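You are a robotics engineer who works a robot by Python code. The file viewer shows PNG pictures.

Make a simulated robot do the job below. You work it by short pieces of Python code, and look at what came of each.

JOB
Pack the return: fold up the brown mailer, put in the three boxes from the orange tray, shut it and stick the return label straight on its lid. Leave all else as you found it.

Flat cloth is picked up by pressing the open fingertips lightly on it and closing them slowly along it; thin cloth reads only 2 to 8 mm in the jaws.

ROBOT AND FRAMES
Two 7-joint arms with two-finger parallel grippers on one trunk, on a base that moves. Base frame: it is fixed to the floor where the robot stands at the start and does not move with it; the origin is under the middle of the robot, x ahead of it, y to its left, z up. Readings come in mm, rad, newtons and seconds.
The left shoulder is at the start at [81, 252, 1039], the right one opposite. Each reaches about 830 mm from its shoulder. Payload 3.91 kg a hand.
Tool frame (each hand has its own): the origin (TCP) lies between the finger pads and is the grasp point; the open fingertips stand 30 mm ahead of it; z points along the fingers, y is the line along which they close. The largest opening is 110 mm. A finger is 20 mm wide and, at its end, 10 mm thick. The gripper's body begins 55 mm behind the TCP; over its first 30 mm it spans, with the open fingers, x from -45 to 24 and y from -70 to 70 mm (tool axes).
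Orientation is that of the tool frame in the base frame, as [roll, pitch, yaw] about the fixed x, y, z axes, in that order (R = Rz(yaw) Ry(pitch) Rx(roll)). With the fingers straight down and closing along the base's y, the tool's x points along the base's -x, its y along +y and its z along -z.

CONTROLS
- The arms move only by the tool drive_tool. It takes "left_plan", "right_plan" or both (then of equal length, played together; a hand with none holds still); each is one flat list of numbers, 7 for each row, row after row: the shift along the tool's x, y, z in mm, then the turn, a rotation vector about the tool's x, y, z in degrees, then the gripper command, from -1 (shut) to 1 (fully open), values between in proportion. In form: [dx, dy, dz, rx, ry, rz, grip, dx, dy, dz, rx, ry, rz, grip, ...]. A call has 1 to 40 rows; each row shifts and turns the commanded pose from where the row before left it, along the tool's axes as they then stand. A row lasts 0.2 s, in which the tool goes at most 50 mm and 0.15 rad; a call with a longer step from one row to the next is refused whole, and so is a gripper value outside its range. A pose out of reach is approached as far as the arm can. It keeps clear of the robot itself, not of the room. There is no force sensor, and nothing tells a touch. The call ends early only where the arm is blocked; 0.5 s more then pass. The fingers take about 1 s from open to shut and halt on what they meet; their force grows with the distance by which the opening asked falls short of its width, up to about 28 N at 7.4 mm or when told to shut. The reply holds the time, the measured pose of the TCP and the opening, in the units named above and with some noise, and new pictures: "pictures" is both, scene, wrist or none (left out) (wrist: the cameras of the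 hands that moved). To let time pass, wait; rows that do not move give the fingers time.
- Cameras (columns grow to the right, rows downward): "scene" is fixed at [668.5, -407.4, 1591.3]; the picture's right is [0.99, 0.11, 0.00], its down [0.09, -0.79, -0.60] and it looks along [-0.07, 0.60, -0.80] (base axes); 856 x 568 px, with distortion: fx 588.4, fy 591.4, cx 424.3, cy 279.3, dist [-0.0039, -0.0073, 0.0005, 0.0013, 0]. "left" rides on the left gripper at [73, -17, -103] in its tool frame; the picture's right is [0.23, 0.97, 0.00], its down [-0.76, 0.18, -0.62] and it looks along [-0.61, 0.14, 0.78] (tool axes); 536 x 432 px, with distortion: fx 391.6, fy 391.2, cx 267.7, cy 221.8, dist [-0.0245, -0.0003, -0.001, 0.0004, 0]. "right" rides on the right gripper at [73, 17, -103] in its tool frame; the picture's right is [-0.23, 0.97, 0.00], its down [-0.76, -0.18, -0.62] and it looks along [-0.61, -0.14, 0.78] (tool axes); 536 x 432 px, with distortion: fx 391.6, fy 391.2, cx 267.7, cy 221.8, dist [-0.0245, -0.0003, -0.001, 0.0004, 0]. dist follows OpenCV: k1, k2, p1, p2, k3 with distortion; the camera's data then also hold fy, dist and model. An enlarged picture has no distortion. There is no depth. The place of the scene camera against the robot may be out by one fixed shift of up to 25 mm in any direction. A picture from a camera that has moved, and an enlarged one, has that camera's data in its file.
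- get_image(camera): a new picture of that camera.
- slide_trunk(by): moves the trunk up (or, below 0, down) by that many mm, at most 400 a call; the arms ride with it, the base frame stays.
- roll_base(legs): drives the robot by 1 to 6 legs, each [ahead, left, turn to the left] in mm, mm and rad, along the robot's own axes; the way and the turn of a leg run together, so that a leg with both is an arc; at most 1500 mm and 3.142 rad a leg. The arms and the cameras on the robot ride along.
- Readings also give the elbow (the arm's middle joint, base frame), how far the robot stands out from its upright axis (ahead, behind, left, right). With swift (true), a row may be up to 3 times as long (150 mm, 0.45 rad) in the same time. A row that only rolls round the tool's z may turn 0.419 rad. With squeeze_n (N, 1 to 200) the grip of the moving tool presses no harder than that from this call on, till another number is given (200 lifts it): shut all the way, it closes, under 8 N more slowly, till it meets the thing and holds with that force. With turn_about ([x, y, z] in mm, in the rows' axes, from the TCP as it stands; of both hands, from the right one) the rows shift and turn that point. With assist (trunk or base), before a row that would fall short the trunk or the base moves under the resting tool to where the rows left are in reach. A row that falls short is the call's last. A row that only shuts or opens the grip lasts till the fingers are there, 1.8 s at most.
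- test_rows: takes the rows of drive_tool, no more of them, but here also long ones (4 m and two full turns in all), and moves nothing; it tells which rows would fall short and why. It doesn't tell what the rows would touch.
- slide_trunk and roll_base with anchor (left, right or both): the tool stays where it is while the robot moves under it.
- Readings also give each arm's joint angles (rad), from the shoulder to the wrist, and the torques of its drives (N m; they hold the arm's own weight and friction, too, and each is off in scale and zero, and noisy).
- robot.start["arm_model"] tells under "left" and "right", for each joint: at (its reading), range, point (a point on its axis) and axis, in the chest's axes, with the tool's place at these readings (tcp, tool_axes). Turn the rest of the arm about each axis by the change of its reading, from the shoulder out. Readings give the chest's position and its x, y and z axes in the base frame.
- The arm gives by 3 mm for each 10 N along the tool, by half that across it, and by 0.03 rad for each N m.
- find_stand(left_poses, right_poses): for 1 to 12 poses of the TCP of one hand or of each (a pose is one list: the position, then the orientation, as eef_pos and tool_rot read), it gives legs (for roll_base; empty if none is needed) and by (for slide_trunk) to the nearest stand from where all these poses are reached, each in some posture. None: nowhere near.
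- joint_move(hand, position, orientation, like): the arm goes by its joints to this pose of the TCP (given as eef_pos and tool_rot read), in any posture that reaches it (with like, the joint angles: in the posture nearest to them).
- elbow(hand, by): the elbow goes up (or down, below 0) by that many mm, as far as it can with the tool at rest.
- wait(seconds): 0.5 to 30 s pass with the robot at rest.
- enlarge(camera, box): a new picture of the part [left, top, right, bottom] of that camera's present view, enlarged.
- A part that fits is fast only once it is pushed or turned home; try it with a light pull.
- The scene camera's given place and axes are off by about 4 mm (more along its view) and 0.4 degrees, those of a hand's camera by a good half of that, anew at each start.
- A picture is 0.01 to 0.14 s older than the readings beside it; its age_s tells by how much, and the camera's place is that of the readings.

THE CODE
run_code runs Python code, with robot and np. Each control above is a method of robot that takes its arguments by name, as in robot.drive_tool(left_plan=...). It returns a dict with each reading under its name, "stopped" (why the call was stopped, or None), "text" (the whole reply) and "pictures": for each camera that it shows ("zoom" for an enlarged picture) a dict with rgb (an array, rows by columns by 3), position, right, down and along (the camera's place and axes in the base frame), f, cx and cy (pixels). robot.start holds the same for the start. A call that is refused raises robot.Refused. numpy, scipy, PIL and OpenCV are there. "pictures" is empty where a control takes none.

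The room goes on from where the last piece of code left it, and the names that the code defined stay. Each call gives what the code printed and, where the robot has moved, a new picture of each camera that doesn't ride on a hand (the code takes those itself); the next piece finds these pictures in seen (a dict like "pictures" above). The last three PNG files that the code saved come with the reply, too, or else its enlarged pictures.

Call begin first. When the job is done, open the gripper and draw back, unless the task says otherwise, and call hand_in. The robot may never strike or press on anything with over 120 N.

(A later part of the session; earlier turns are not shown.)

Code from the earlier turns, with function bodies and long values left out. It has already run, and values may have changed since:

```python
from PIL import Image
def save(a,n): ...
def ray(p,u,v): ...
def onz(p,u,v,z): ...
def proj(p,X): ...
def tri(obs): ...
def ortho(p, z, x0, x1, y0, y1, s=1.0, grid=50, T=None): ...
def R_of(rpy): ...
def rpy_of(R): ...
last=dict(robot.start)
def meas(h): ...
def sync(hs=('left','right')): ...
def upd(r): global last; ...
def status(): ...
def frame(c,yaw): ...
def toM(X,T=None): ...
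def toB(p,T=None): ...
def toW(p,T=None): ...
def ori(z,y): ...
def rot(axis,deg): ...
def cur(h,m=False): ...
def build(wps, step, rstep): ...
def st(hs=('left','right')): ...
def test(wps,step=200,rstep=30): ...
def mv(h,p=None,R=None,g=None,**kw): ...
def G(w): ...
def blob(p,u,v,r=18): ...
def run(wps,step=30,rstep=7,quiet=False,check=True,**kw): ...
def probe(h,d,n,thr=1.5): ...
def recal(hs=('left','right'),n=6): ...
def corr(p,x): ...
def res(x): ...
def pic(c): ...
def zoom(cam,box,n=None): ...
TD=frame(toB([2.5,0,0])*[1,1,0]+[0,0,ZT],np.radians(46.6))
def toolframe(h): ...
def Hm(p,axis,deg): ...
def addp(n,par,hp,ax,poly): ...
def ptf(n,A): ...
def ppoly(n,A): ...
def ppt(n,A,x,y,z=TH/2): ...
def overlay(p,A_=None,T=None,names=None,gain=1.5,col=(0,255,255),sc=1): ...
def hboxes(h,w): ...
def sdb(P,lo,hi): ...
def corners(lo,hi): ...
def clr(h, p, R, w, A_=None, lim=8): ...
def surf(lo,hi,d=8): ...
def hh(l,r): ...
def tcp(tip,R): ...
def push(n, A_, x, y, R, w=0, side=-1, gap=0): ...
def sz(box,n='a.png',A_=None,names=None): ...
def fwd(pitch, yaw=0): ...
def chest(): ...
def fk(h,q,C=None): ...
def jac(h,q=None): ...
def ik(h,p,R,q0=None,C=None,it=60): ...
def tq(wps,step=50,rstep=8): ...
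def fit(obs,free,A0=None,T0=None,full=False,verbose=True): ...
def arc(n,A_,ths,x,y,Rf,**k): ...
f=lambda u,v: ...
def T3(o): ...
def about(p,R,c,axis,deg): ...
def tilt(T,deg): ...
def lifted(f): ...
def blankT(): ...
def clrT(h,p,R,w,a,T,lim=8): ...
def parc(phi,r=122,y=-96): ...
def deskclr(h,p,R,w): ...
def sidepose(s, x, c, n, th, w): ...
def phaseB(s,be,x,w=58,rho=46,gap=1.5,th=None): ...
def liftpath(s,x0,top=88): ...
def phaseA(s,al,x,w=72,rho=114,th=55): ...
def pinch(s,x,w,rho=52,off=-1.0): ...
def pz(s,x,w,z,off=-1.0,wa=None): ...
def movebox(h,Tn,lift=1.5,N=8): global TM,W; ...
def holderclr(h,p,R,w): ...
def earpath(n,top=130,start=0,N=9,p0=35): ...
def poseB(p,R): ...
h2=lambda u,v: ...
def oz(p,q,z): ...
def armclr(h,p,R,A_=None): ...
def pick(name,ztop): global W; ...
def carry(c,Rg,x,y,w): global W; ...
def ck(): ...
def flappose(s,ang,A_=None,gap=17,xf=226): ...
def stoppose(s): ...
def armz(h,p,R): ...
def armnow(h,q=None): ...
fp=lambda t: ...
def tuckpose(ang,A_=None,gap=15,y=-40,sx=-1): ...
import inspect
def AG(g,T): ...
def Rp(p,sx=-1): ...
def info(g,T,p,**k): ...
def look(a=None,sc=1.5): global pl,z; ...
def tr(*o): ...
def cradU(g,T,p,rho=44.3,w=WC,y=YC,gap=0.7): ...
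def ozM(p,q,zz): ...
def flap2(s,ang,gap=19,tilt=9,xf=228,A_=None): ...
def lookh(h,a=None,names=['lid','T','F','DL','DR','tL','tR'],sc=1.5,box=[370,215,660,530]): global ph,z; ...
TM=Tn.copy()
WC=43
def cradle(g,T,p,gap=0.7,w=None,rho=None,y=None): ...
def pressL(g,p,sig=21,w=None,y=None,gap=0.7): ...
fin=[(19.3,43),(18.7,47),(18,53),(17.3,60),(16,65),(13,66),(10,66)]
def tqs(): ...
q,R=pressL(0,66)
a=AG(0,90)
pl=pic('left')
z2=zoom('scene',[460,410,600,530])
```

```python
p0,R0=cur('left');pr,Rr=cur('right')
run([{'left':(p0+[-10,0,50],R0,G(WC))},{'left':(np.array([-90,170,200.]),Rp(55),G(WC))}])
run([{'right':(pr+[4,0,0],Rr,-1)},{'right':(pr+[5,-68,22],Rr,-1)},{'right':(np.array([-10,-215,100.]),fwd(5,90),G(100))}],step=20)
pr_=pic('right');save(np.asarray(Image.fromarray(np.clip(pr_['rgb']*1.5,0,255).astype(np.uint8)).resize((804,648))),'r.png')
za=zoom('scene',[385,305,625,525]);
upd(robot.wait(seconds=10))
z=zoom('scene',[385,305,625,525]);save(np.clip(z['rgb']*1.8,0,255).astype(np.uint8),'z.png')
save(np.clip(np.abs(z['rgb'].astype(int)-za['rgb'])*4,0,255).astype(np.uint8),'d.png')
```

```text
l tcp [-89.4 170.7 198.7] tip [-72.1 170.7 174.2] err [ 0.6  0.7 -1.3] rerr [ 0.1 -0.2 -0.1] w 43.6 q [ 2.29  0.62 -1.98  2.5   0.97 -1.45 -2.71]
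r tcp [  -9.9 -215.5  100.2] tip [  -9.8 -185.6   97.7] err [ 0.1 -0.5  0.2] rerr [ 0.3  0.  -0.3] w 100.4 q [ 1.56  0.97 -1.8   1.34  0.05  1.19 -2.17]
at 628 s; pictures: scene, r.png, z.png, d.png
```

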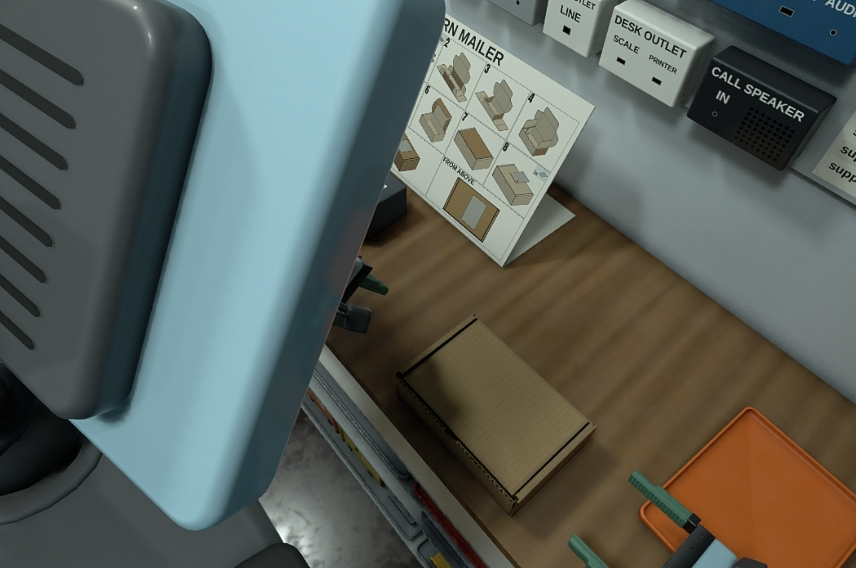

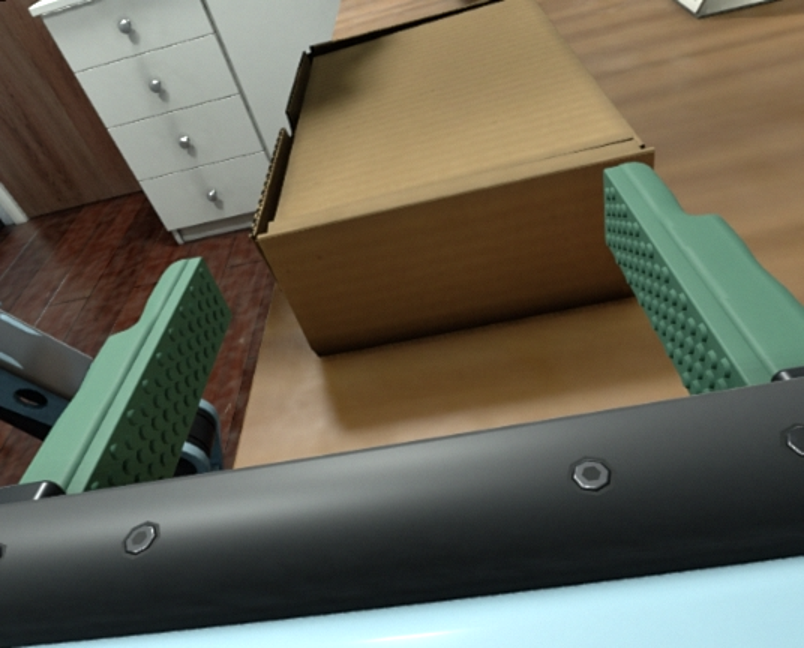

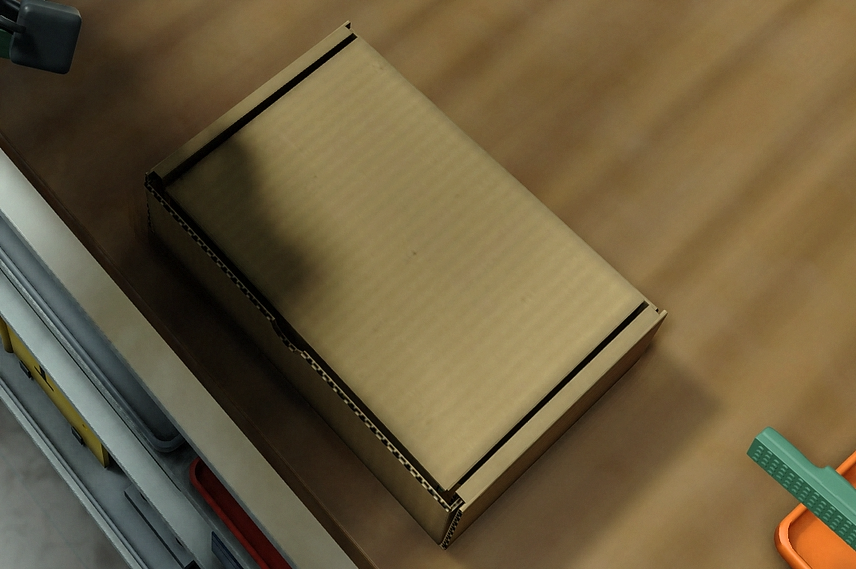

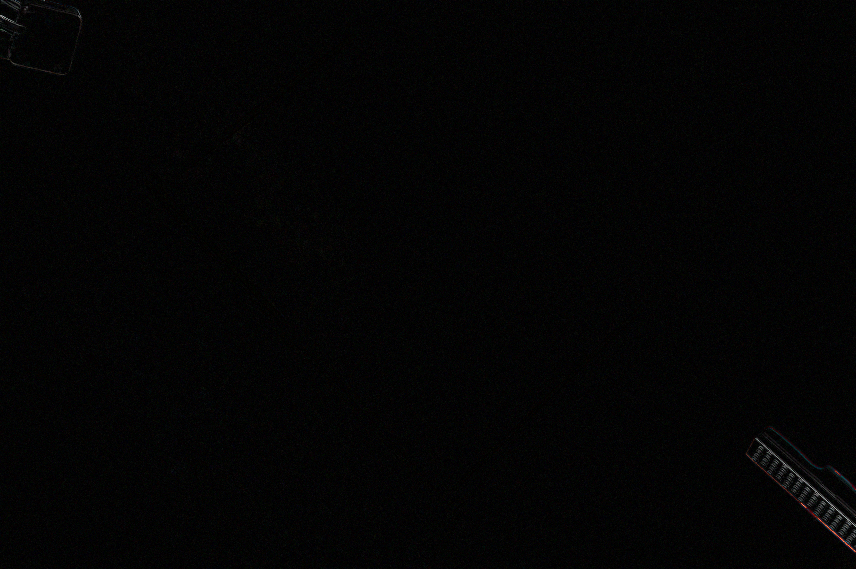

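```python
zc=zoom('scene',[430,150,560,250]);save(np.clip(zc['rgb']*1.3,0,255).astype(np.uint8),'c.png')
zc2=zoom('scene',[440,170,505,245]);save(np.clip(zc2['rgb']*1.3,0,255).astype(np.uint8),'c2.png')
s=1.5
obs=[(pr_,'SR',74.7,-183.3,654/s,149/s),(pr_,'SR',-74.7,-183.3,258/s,237/s),(pr_,'SR',-74.7,-115,322/s,354/s),(z,'SR',74.7,-183.3,666,312),(z,'SR',-74.7,-183.3,462,503),(z,'SL',74.7,183.3,349,22),(z,'SL',-74.7,183.3,146,175),(z,'SR',-74.7,-115,443,547),
(z,'lid',284.5,-104.7,449,491),(z,'lid',284.5,104.7,165,189),(z,'lid',142,-104.7,645,302),(z,'lid',142,104.7,356,37),(pr_,'lid',284.5,104.7,312/s,54/s)]
Tn,An=fit(obs,['B','lid'],A0=AG(0,88))
print(180-An['B']-An['lid']);print(np.linalg.inv(TD)@Tn)
save(np.asarray(overlay(z,An,Tn,names=['lid','tL','tR','F'])),'zo.png')
```

```text
dx,dy,yaw,dz,roll,pitch [ 2.5  0.4  0.4  0.  -0.  -0. ] {'B': 93.2, 'lid': 87.2} res [0.9 0.7 3.2 1.7 2.5 0.8 1.4 0.1 1.4 1.7 1.  0.6 1.8]
-0.38561870536712206
[[  1.     -0.026  -0.    110.029]
 [  0.026   1.      0.    -50.994]
 [  0.     -0.      1.      0.   ]
 [  0.      0.      0.      1.   ]]
at 628 s; pictures: c.png, c2.png, zo.png
```

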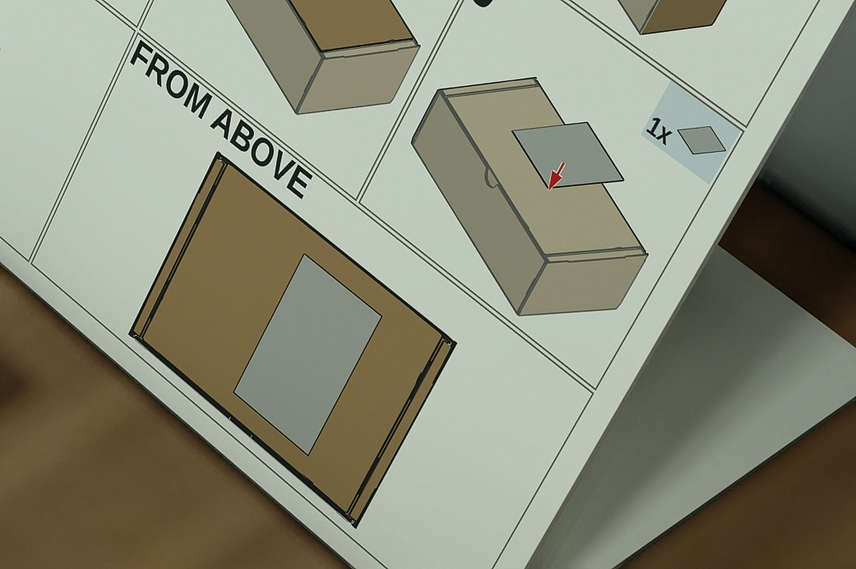

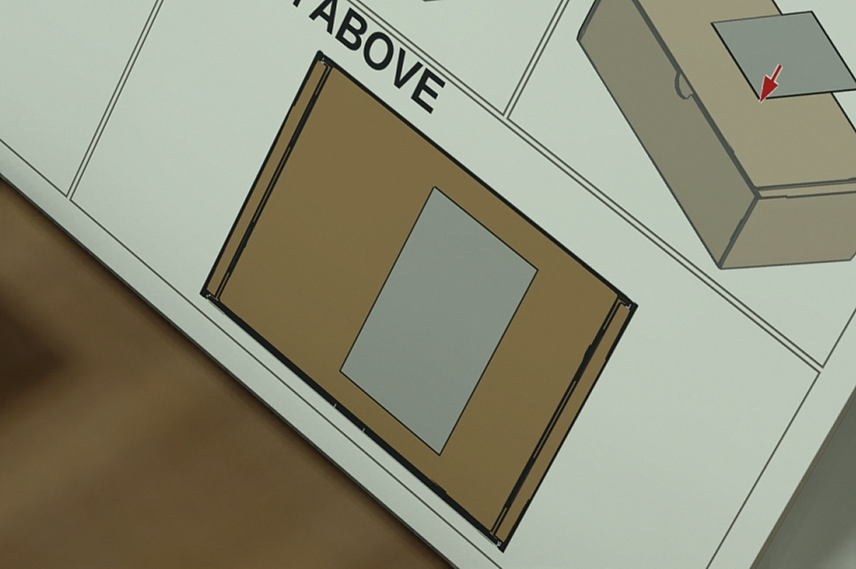

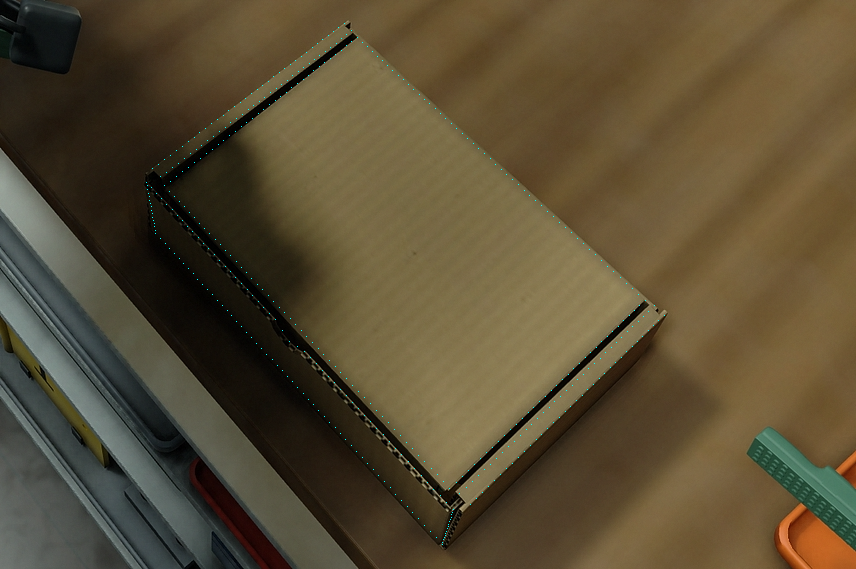

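```python
TM=Tn.copy();A=An.copy()
import cv2
Hh=cv2.getPerspectiveTransform(np.float32([[319,52],[637,306],[503,551],[201,293]]),np.float32([[75.5,117],[75.5,-117],[-75.5,-117],[-75.5,117]]))
L=cv2.perspectiveTransform(np.float32([[[434,187],[537,270],[440,455],[340,371]]]),Hh)[0];print(L.round(1),L.mean(0))
W=TD.copy();st()
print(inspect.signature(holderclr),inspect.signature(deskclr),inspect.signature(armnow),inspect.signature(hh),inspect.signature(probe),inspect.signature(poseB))
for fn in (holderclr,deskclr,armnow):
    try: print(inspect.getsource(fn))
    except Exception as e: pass
print({k:last[k] for k in last if 'base' in k or 'chest' in k or 'trunk' in k or 'stands' in k or 'elbow' in k})
```

```text
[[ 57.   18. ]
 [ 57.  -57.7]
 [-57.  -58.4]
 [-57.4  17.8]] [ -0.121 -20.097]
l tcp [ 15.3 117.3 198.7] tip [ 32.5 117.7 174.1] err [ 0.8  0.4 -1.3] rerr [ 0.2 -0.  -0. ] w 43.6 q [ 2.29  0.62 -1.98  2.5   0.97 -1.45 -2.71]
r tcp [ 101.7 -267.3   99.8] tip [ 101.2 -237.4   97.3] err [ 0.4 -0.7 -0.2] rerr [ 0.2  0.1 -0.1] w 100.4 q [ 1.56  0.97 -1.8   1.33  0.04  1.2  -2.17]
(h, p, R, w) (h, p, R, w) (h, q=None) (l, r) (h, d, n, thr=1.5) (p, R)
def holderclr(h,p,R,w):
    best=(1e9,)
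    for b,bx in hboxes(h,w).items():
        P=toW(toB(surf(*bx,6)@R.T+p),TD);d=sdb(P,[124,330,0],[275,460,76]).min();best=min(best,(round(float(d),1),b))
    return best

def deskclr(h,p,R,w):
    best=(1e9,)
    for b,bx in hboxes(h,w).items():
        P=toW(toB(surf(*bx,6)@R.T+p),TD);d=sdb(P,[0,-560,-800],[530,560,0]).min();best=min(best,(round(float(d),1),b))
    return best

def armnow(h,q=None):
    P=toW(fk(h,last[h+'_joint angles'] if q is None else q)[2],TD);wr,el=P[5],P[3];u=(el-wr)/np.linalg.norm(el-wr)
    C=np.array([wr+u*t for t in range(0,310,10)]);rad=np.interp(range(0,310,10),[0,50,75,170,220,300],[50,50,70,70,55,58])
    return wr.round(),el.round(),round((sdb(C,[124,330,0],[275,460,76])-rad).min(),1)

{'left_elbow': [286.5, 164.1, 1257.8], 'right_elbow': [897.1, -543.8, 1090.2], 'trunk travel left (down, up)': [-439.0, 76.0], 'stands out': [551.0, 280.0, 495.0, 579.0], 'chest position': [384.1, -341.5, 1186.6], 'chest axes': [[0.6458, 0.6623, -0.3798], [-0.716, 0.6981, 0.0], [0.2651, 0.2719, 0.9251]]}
at 628 s; pictures: none, as the robot has not moved
```

```python
print('base',toW(np.array([361.6,-364.7,0])).round(0),'shoulder',toW(fk('left',last['left_joint angles'])[2])[:3].round(0))
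mv('right',np.array([40,-290,170.]),fwd(30,70),G(0))
p0,R0=cur('left')
wl=[{'left':(np.array([40,250,200.]),rot('z',0)@Rp(55),G(100))},{'left':(np.array([100,393,190.]),fwd(50,0),G(100))}]
print(tq(wl))
for w in wl: print(ik('left',*w['left'][:2]))
```

```text
base [-377.  -17. -801.] shoulder [[-323.  165.  378.]
 [-322.  235.  378.]
 [-244.  291.  404.]]
r tcp [  40.  -292.3  171.2] tip [  49.  -268.   156.2] err [-0.  -2.3  1.2] rerr [-0.  -0.1 -0.4] w 65.3 q [ 2.02  1.44 -2.    2.08 -0.65  0.55 -1.34]
left hand would fall short: row 1, 2, 3 (row 1: joint 4 at its end (1 is at the shoulder); short by 31.0 mm and 0.0 rad; another posture of the arm reaches the last pose; with assist the robot looks for a place from which the rows are in reach)
(array([ 2.742,  0.965, -2.566,  2.501,  0.88 , -1.036, -3.002]), 9.0, array([-156.,  496.,  503.]))
(array([ 2.214,  1.533, -1.973,  2.21 ,  0.956, -0.945, -2.24 ]), 0.0, array([-275.,  565.,  377.]))
at 630 s; pictures: scene
```

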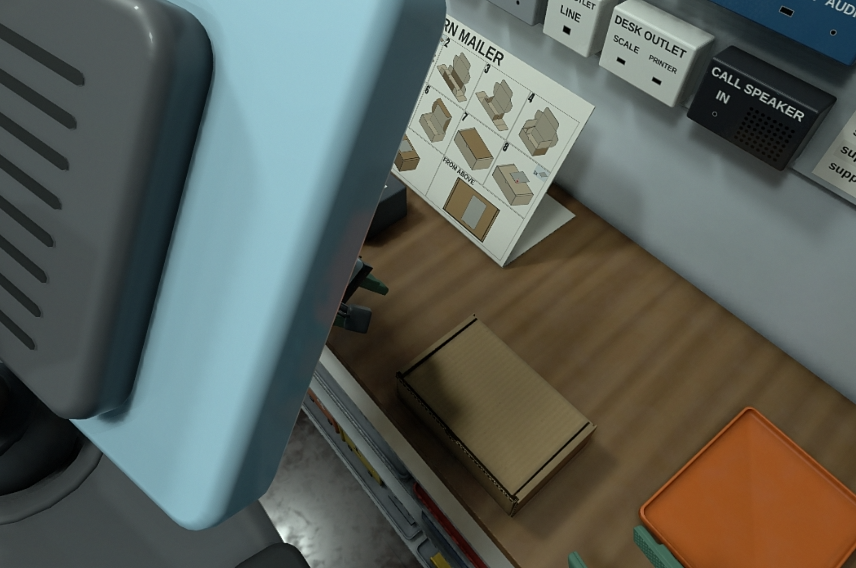

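```python
print('start',toW(np.zeros(3)).round(0))
wl=[{'left':(np.array([70,170,160.]),Rp(40),G(100))},{'left':(np.array([90,280,150.]),rot('y',35)@rot('x',45)@rot('y',-35)@Rp(35),G(100))},{'left':(np.array([95,393,140.]),fwd(30,0),G(100))}]
print(tq(wl));qq=None
for w in wl:
    qq,e,el=ik('left',*w['left'][:2],q0=qq);print(qq.round(2),e,el,w['left'][1][:,0].round(2),holderclr('left',*w['left'][:2],100))
```

```text
start [-360.  497. -801.]
left hand would fall short: row 6, 7, 8 (row 6: joint 3, 7 at its end (1 is at the shoulder); short by 18.0 mm and 0.122 rad; another posture of the arm reaches the last pose; with assist the robot looks for a place from which the rows are in reach)
[ 2.18  0.78 -2.21  2.46  0.4  -1.4  -2.73] 0.0 [-68. 448. 416.] [ 0. -1.  0.] (164.9, 'tip+')
[ 2.32  0.61 -2.57  2.42  0.24 -1.48 -3.  ] 100.3 [-46. 408. 453.] [-0.41 -0.71 -0.58] (40.6, 'tip+')
[ 2.22  1.57 -2.35  2.25  0.01 -0.7  -1.57] 0.0 [-290.  567.  363.] [0.5  0.   0.87] (41.1, 'tip+')
at 632 s; pictures: scene
```

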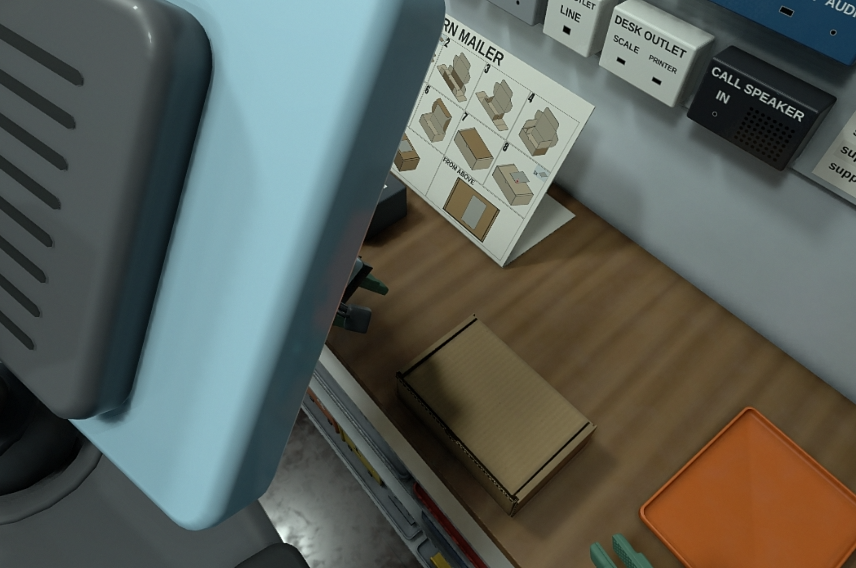

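```python
wl=[{'left':(np.array([70,170,160.]),Rp(40),G(100))},{'left':(np.array([90,260,150.]),fwd(35,0),G(100))},{'left':(np.array([95,393,140.]),fwd(30,0),G(100))}]
print(tq(wl))
run(wl);print(armnow('left'))
pa=pic('left');save(np.asarray(Image.fromarray(np.clip(pa['rgb']*1.2,0,255).astype(np.uint8)).resize((1072,864))),'l.png')
```

```text
every row is in reach
l tcp [ 96.3 393.7 139.1] tip [122.3 393.8 124.1] err [ 1.3  0.7 -0.9] rerr [-0.  -0.   0.2] w 99.6 q [ 1.74  1.56 -1.88  2.24 -0.01 -0.7  -1.55]
(array([-69., 393., 234.]), array([-288.,  567.,  364.]), np.float64(199.4))
at 637 s; pictures: scene, l.png
```

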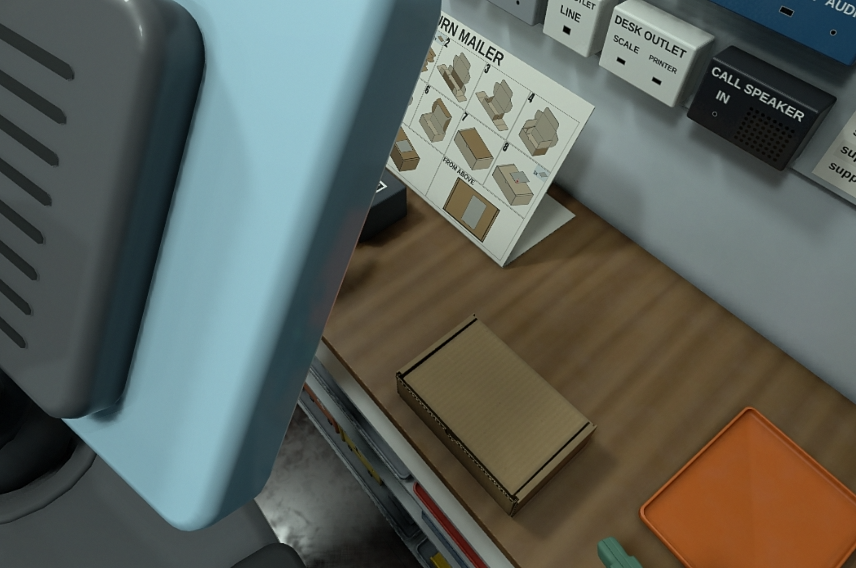

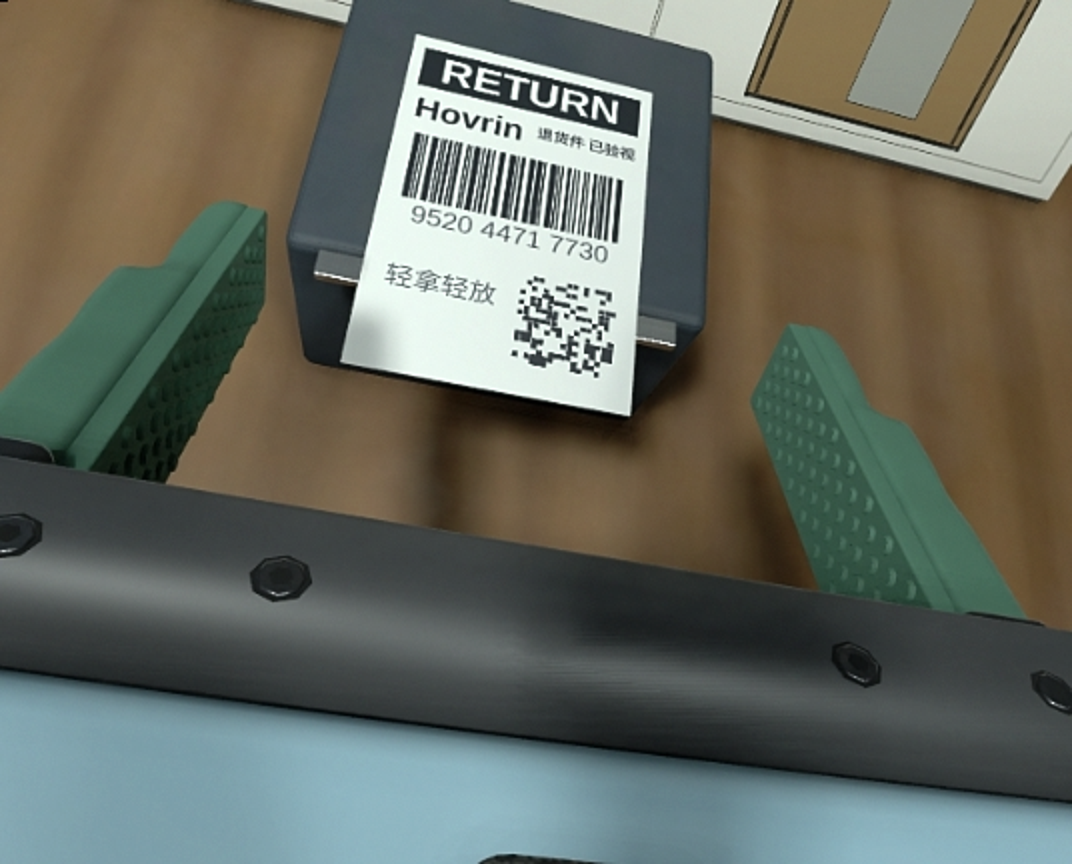

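```python
wl=[{'left':(np.array([60,393,135.]),fwd(25,0),G(50))},{'left':(np.array([60,393,125.]),Rp(20),G(50))},{'left':(np.array([75,393,100.]),Rp(15),G(50))}]
print(tq(wl))
for w in wl: print(ik('left',*w['left'][:2]),holderclr('left',*w['left'][:2],50),deskclr('left',*w['left'][:2],50))
run(wl)
pb_=pic('left');save(np.asarray(Image.fromarray(np.clip(pb_['rgb']*1.2,0,255).astype(np.uint8)).resize((1072,864))),'l.png')
```

```text
every row is in reach
(array([ 1.673,  1.636, -1.945,  2.324, -0.333, -0.729, -1.334]), 0.1, array([-315.,  569.,  368.])) (55.4, 'tip+') (113.3, 'tip+')
(array([ 1.631,  1.6  , -1.996,  2.288, -0.58 , -0.79 , -2.711]), 0.0, array([-305.,  568.,  363.])) (46.9, 'tip+') (81.4, 'tip+')
(array([ 1.596,  1.487, -2.062,  2.171, -0.79 , -0.893, -2.517]), 0.0, array([-272.,  564.,  348.])) (26.5, 'tip+') (57.9, 'tip+')
l tcp [ 75.2 392.6  99.1] tip [104.2 392.6  91.4] err [ 0.2 -0.4 -0.9] rerr [ 0.1 -0.1 -0. ] w 49.7 q [ 1.46  1.49 -1.92  2.17 -0.79 -0.88 -2.52]
at 640 s; pictures: scene, l.png
```

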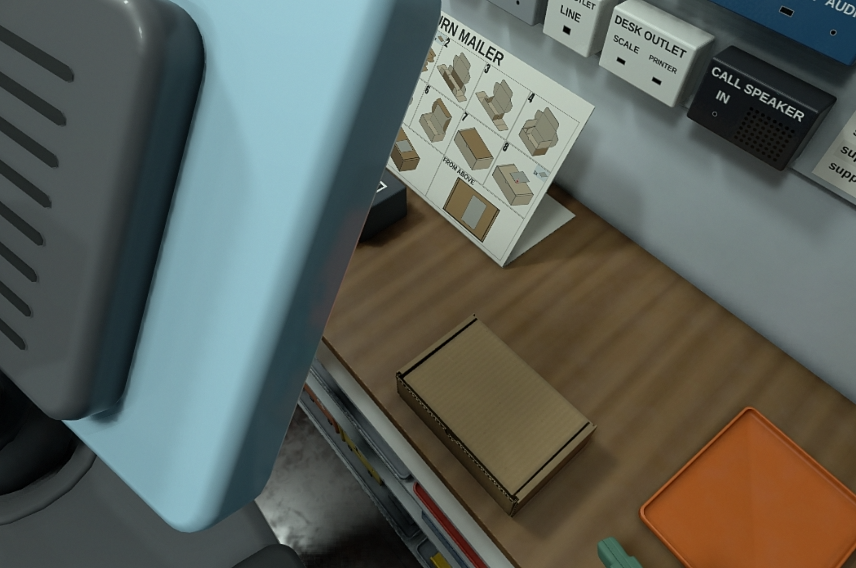

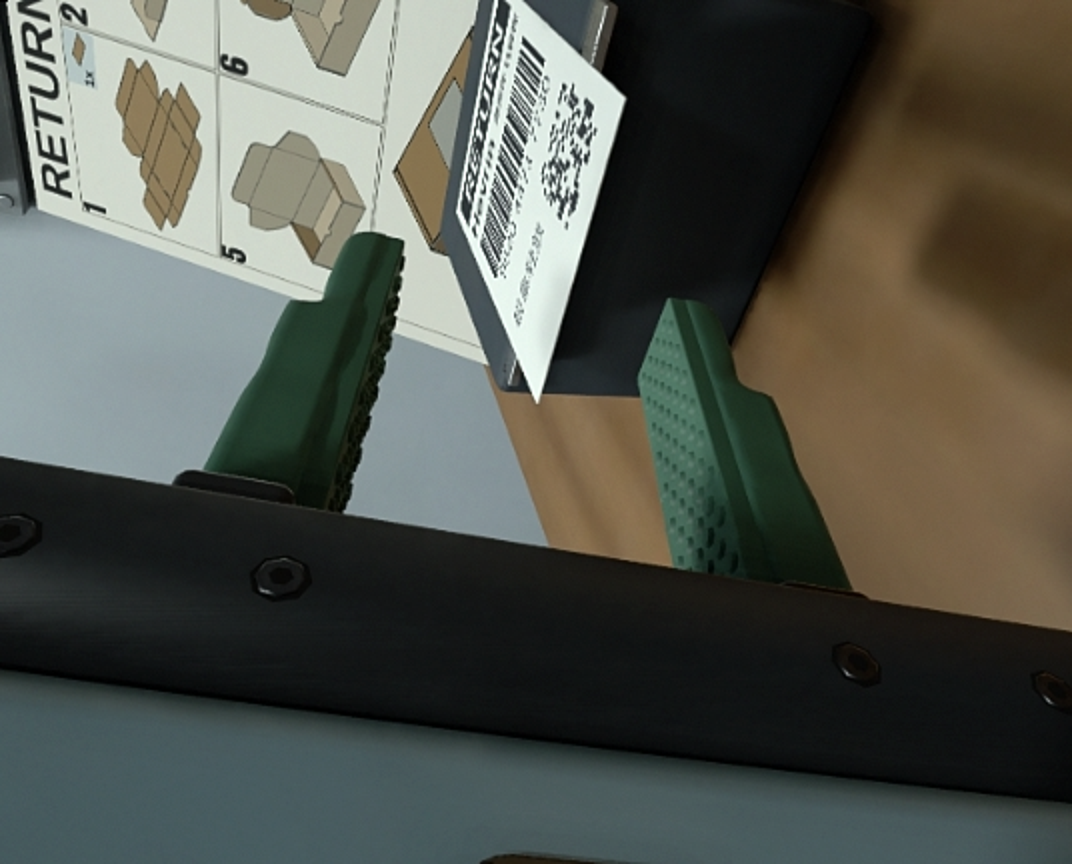

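```python
for nm,a,b in [('nearR',(631,416),(627,97)),('nearL',(341,362),(538,404)),('farL',(416,34),(456,210)),('barL',(314,274),(512,386)),('barR',(676,343),(610,4))]:
    print(nm,T3([(pa,*h2(*a)),(pb_,*h2(*b))]))
for nm,a in [('nearR',(631,416)),('nearL',(341,362)),('farL',(416,34)),('farR',(652,93)),('barL',(314,274)),('barR',(676,343)),('barLback',(318,251)),('holdFL',(287,240)),('holdFR',(706,322)),('holdBR',(712,55))]:
    print(nm,oz(pa,h2(*a),72.5))
```

```text
nearR (array([128.1, 355.8,  74.4]), [0.7, 0.7])
nearL (array([127. , 431.3,  74.8]), [0.6, 0.6])
farL (array([240.4, 432.2,  75. ]), [1.5, 1.5])
barL (array([151.1, 443.4,  73.2]), [0.6, 0.6])
barR (array([153.7, 344.2,  72.8]), [0.5, 0.5])
nearR [128.7 355.8  72.5]
nearL [127.7 432.   72.5]
farL [241.8 433.6  72.5]
farR [242.7 357.6  72.5]
barL [151.  444.   72.5]
barR [153.6 344.6  72.5]
barLback [158.1 444.5  72.5]
holdFL [159.4 452.9  72.5]
holdFR [162.5 336.   72.5]
holdBR [266.5 337.9  72.5]
at 640 s; pictures: none, as the robot has not moved
```

```python
LY=0.8;LN=np.array([127.7,393.7,74.0]);DEP=13
Rg=rot('z',LY)@Rp(0);pg=tcp(LN+DEP*Rg[:,2],Rg);print(pg,holderclr('left',pg,Rg,14),deskclr('left',pg,Rg,14))
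MD=np.linalg.inv(TD)@TM;MY=np.degrees(np.arctan2(MD[1,0],MD[0,0]))
lidc=toB(ppt('lid',A,213.25,-20,0),MD);print('lid centre',lidc,MY,[toB(ppt('lid',A,x,0,-0.75),MD).round(1) for x in (142,284.5)])
def place(th,up=0):
    R=rot('z',MY)@Rp(th);far=lidc+57*MD[:3,0]+[0,0,0.8+up]
    return tcp(far-(114-DEP)*R[:,2],R),R
wl=[{'left':(pg-25*Rg[:,2],Rg,G(14))},{'left':(pg,Rg,G(14))},{'left':(pg+[-10,0,25],Rg,-1)},{'left':(np.array([50,300,125.]),Rp(5),-1)},{'left':(np.array([45,100,125.]),Rp(9),-1)},{'left':(*place(9.5,25),-1)},{'left':(*place(9.5),-1)}]
q,R=place(9.5);wl.append({'left':(q-25*R[:,2],R,-1)});print(q)
print(tq(wl));qq=None
for w in wl:
    qq,e,el=ik('left',*w['left'][:2],q0=qq);print(qq.round(2),e,el)
```

```text
[110.702 393.463  74.   ] (-16.8, 'tip+') (18.0, 'body')
lid centre [109.512 -71.013  68.916] 1.4671832220841443 [array([180.2, -49.2,  70.1]), array([ 37.8, -52.8,  69.2])]
[ 37.332 -72.862  91.338]
every row is in reach
[ 1.34  1.31 -1.97  1.96 -1.11 -1.19 -2.27] 0.0 [-233.  548.  306.]
[ 1.37  1.27 -1.95  1.9  -1.08 -1.15 -2.26] 0.0 [-221.  543.  302.]
[ 1.4   1.34 -1.94  2.   -1.06 -1.12 -2.31] 0.0 [-237.  552.  317.]
[ 1.38  1.29 -1.95  2.33 -0.89 -1.3  -2.65] 0.0 [-226.  546.  307.]
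[ 1.46  0.58 -1.98  2.3  -0.55 -1.86 -2.91] 0.0 [-68. 390. 229.]
[ 1.38  0.03 -1.87  1.88 -0.42 -1.99 -2.98] 0.0 [-49. 211. 191.]
[ 1.35  0.02 -1.9   1.82 -0.45 -1.96 -2.93] 0.0 [-56. 210. 181.]
[ 1.28  0.02 -1.88  1.87 -0.53 -2.   -3.  ] 0.0 [-69. 209. 165.]
at 640 s; pictures: scene
```

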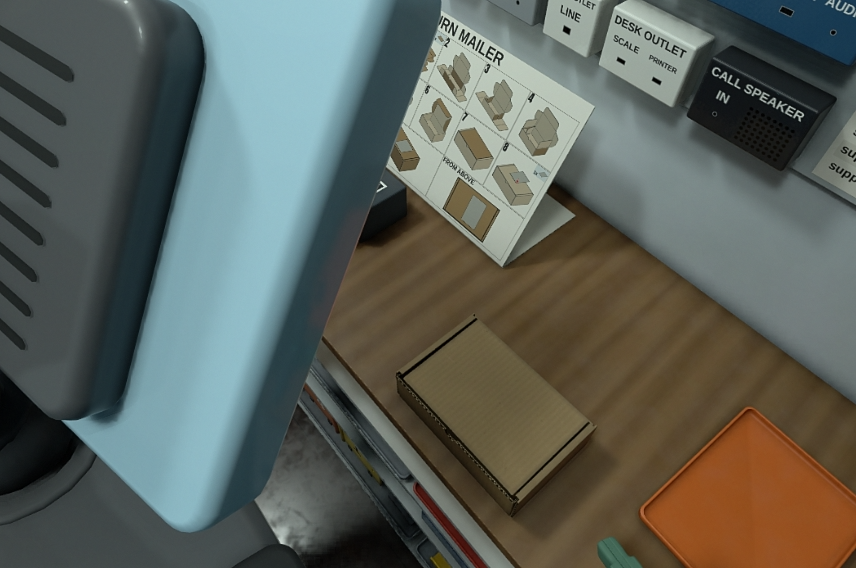

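```python
for dx in (80,120):
    qq=ik('left',np.array([45,100,125.]),Rp(9))[0]
    qq,e,el=ik('left',q+[dx,0,0],R,q0=qq);print(dx,qq.round(2),e,el)
pr,Rr=cur('right');PR0=(pr.copy(),Rr.copy())
wr=[{'right':(np.array([-80,-420,150.]),fwd(45,110),-1)},{'right':(np.array([-150,-480,120.]),fwd(30,150),G(100))}]
print(tq(wr))
for w in wr: print(ik('right',*w['right'][:2]))
```

```text
80 [ 1.41  0.05 -1.83  1.66 -0.37 -1.74 -2.9 ] 0.1 [-41. 219. 201.]
120 [ 1.45  0.05 -1.81  1.55 -0.33 -1.62 -2.88] 0.1 [-35. 218. 212.]
every row is in reach
(array([ 2.065,  1.626, -1.969,  1.918, -0.882,  1.42 , -1.802]), 0.0, array([-325., -603.,  369.]))
(array([ 1.895,  1.469, -2.012,  1.706, -0.967,  1.886, -2.444]), 0.0, array([-276., -598.,  363.]))
at 640 s; pictures: scene
```

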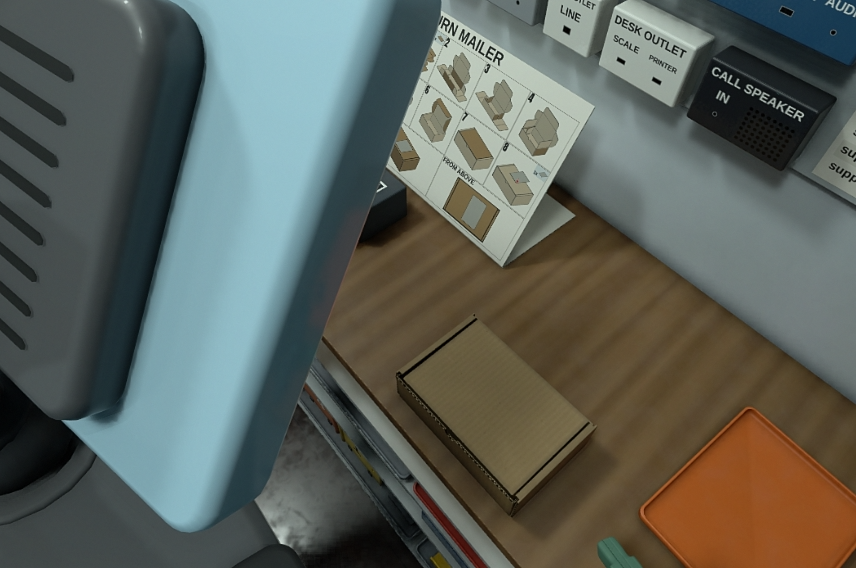

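```python
wr=[{'right':(np.array([-40,-320,160.]),fwd(30,110),G(100))},{'right':(np.array([-130,-340,150.]),fwd(15,140),G(100))}]
print(tq(wr))
for w in wr: print(ik('right',*w['right'][:2]))
try:
    run(wr)
except Exception as e: print(e)
p=pic('right');im=np.clip(p['rgb']*1.4,0,255).astype(np.uint8).copy()
for x in (-660,-760,-860):
    for y in range(-400,401,50):
        u=proj(p,toB([x,y,-801]))[0]
        if 0<=u[0]<536 and 0<=u[1]<432: cv2.circle(im,(int(u[0]),int(u[1])),2,(255,255,0),-1)
save(np.asarray(Image.fromarray(im).resize((804,648))),'r.png')
```

```text
every row is in reach
(array([ 1.966,  1.381, -1.97 ,  1.898, -0.579,  1.244, -1.815]), 0.2, array([-246., -592.,  369.]))
(array([ 1.846,  1.305, -2.012,  1.865, -0.565,  1.667, -2.134]), 0.0, array([-224., -585.,  355.]))
r tcp [-129.2 -340.9  150.7] tip [-151.5 -322.3  143. ] err [ 0.8 -0.9  0.7] rerr [0.1 0.2 0.1] w 99.4 q [ 1.84  1.3  -2.    1.86 -0.56  1.67 -2.14]
at 643 s; pictures: scene, r.png
```

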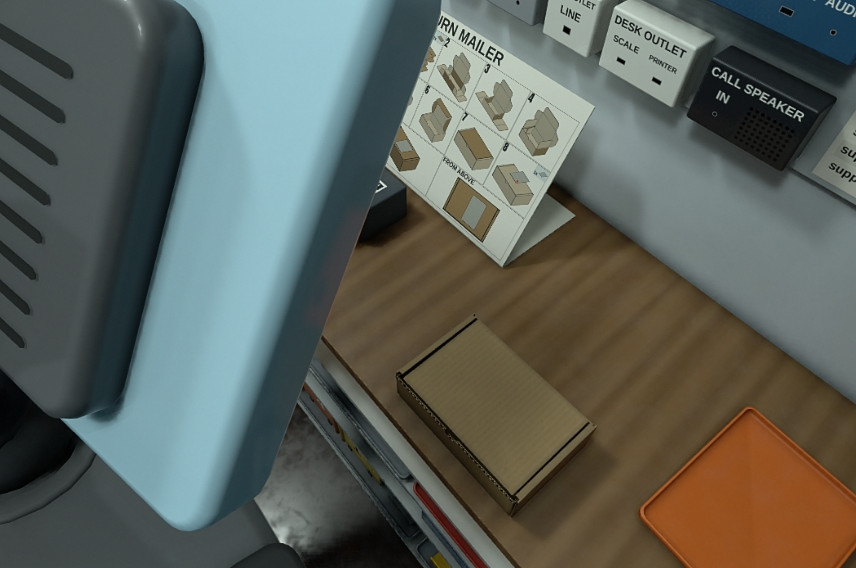

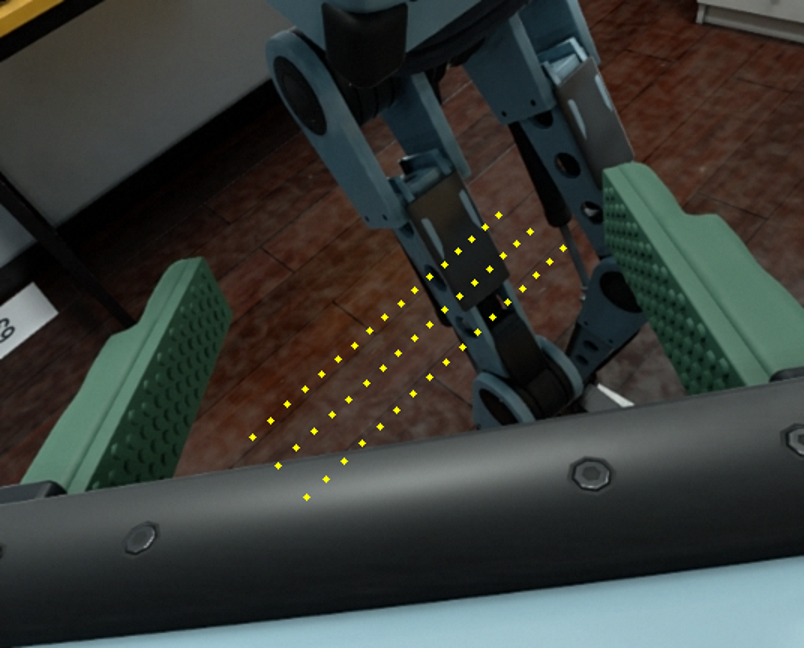

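```python
run([{'right':(np.array([-40,-320,160.]),fwd(30,110),-1)},{'right':(np.array([70,-270,180.]),fwd(45,70),-1)}])
r=upd(robot.roll_base(legs=[[-80,0,0]]));print(r['stopped']);sync();recal(n=4);st()
print({k:last[k] for k in last if 'base' in k})
z=zoom('scene',[270,140,430,260]);save(np.clip(z['rgb']*1.3,0,255).astype(np.uint8),'z.png')
```

```text
r tcp [  70.8 -270.2  179.7] tip [  78.1 -250.3  158.5] err [ 0.8 -0.2 -0.3] rerr [ 0.   0.1 -0.2] w 31.0 q [ 2.16  1.27 -2.02  2.05 -1.1   0.65 -0.77]
None
left recal [-0.2 -0.8  0.4] [0. 0. 0.] sd [0.4 0.3 0.2]
right recal [-1.1 -0.5  1.4] [-0.08 -0.06 -0.01] sd [0.5 0.7 0.3]
l tcp [ -3.6 394.6  99.9] tip [ 25.3 394.6  92.2] err [-0.6  0.2  0.1] rerr [0. 0. 0.] w 49.7 q [ 1.46  1.49 -1.92  2.16 -0.79 -0.88 -2.52]
r tcp [  -6.8 -269.9  179. ] tip [   0.6 -250.   157.8] err [ 0.4 -0.8 -0.6] rerr [-0.   0.  -0.1] w 0.0 q [ 2.15  1.27 -2.02  2.05 -1.1   0.65 -0.77]
{}
at 650 s; pictures: scene, z.png
```

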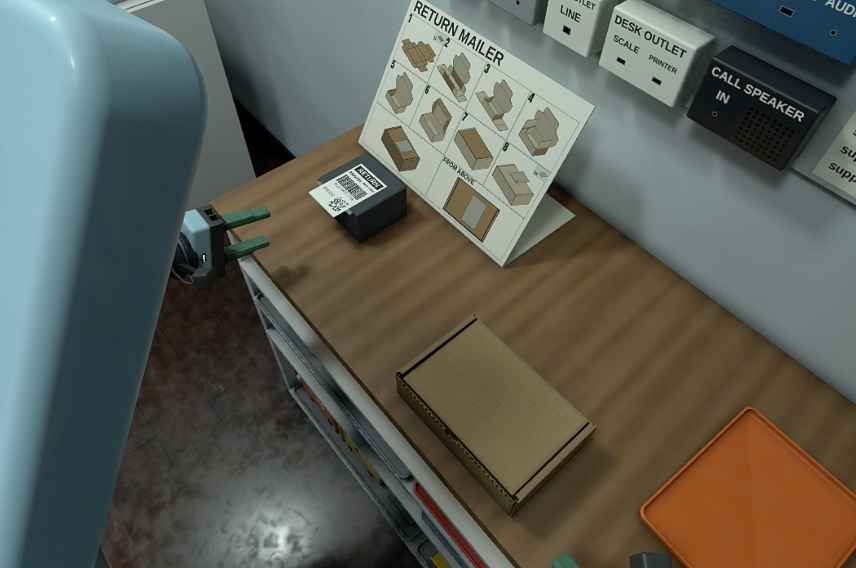

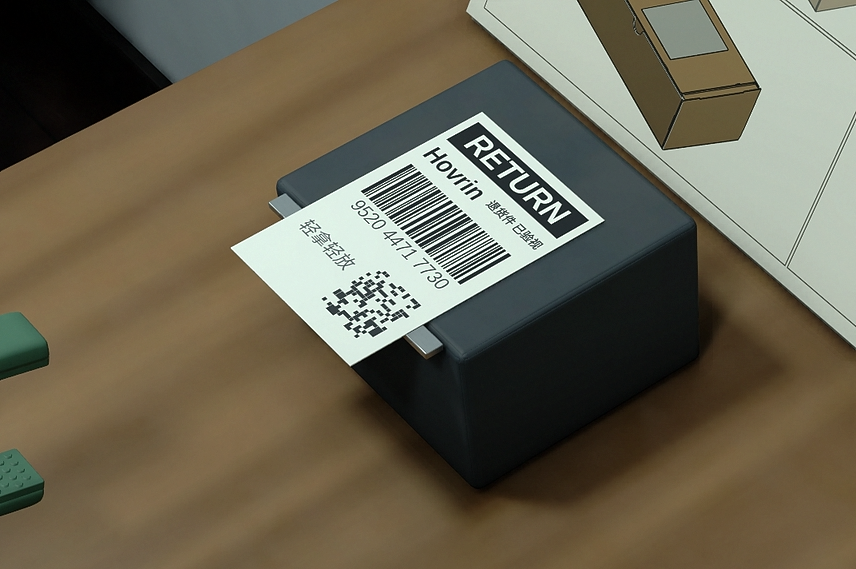

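```python
zl0=z
for nm,a in [('nearL',(231,247)),('nearR',(351,366)),('farL',(481,112)),('farR',(604,219))]: print(nm,oz(z,a,73.5))
run([{'left':(pg-55*Rg[:,2]+[0,0,10],Rp(5),G(24))},{'left':(pg-22*Rg[:,2],Rg,G(24))}],step=20)
pc=pic('left');save(np.asarray(Image.fromarray(np.clip(pc['rgb']*1.2,0,255).astype(np.uint8)).resize((1072,864))),'l.png')
z=zoom('scene',[270,160,390,250]);save(np.clip(z['rgb']*1.3,0,255).astype(np.uint8),'z.png')
```

```text
nearL [126.3 431.   73.5]
nearR [126.8 354.5  73.5]
farL [239.2 432.1  73.5]
farR [240.3 356.7  73.5]
l tcp [ 89.4 392.2  73.5] tip [119.4 392.6  73.6] err [ 0.7 -1.  -0.5] rerr [-0.2 -0.1 -0. ] w 23.9 q [ 1.37  1.18 -1.85  1.75 -1.03 -1.04 -2.25]
at 651 s; pictures: scene, l.png, z.png
```

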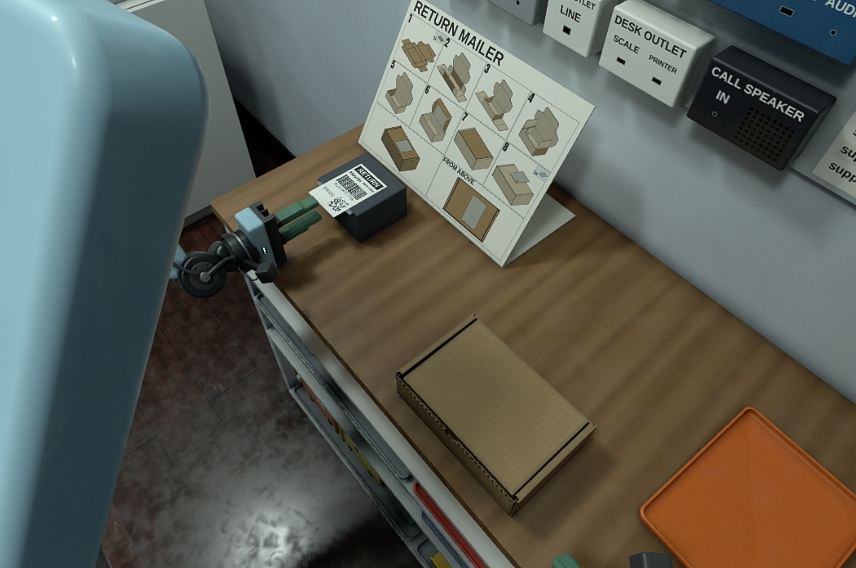

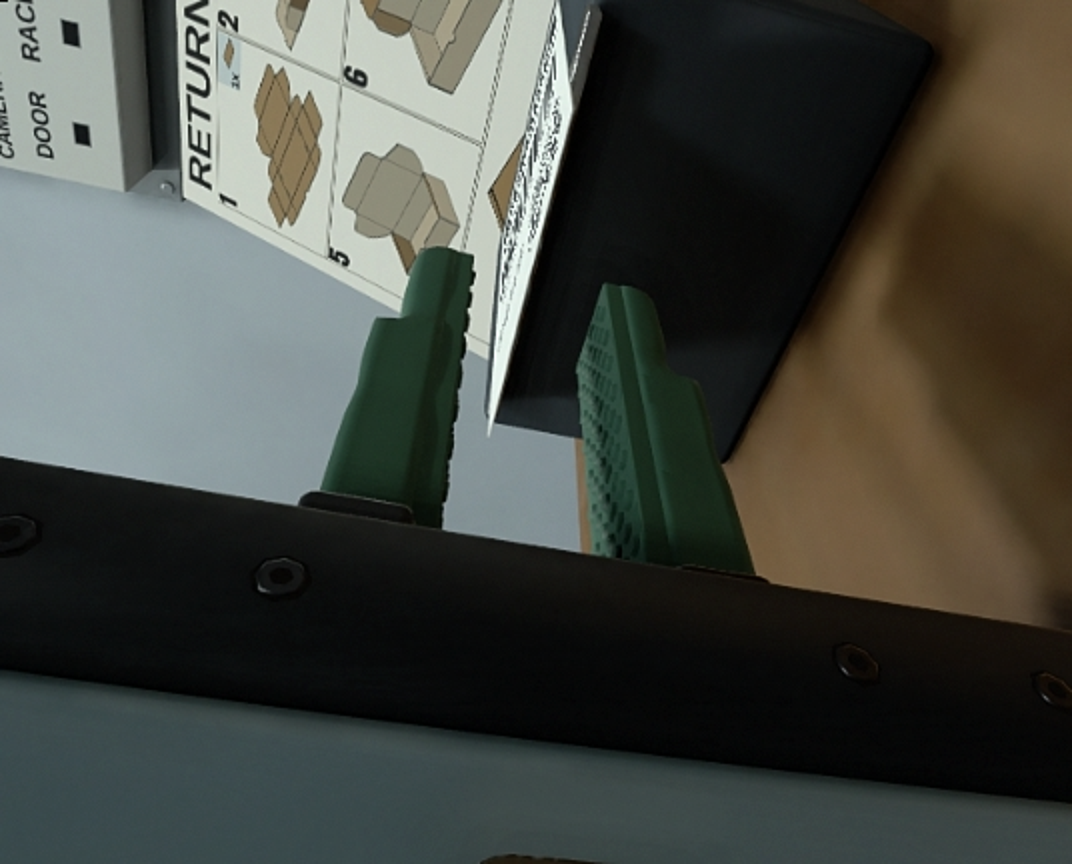

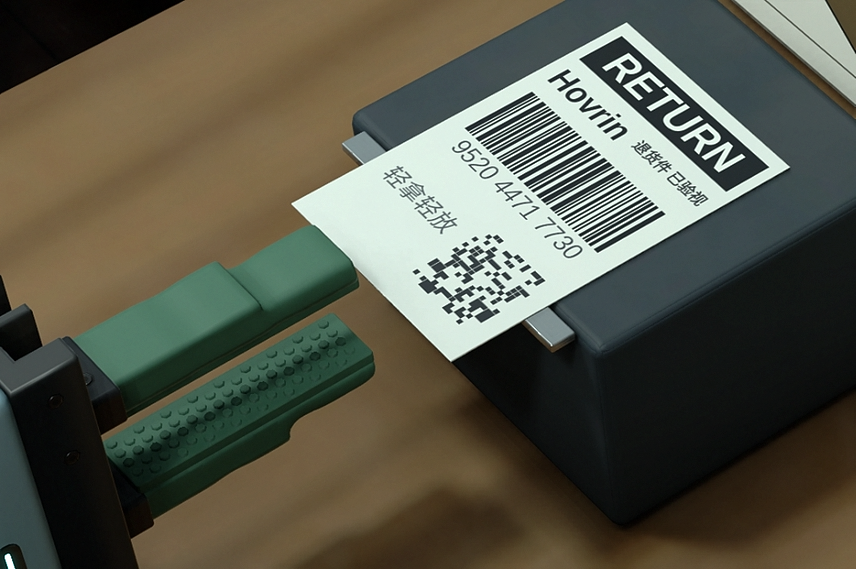

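```python
pm,Rm=cur('left',True)
for nm,a,b in [('nearR',(571,105),(451,361)),('nearL',(489,435),(292,204))]:
    X,res=T3([(pc,*h2(*a)),(z,*b)]);print(nm,X,res,'tool',(Rm.T@(X-pm)).round(1))
run([{'left':(pg+[-0.7,0,0],Rg,G(24))}],step=8)
run([{'left':(pg+[-0.7,0,0],Rg,G(8)),'n':1}])
zl=zoom('left',[200,70,340,230]);save(np.clip(zl['rgb']*1.3,0,255).astype(np.uint8),'l.png')
z=zoom('scene',[270,160,390,250]);save(np.clip(z['rgb']*1.3,0,255).astype(np.uint8),'z.png')
```

```text
nearR [125.7 353.9  76.1] [1.0, 1.0] tool [38.8 -2.4 35.8]
nearL [125.  428.6  75.9] [0.3, 0.3] tool [-35.9  -2.5  36.1]
l tcp [109.5 394.2  72.2] tip [139.5 394.6  72.2] err [-0.5  0.8 -1.8] rerr [-0.2  0.  -0. ] w 23.9 q [ 1.41  1.13 -1.87  1.68 -1.01 -1.01 -2.23]
l tcp [109.6 394.2  72.3] tip [139.6 394.6  72.3] err [-0.4  0.8 -1.7] rerr [-0.2  0.  -0. ] w 7.6 q [ 1.41  1.13 -1.87  1.68 -1.01 -1.01 -2.23]
at 653 s; pictures: scene, l.png, z.png
```

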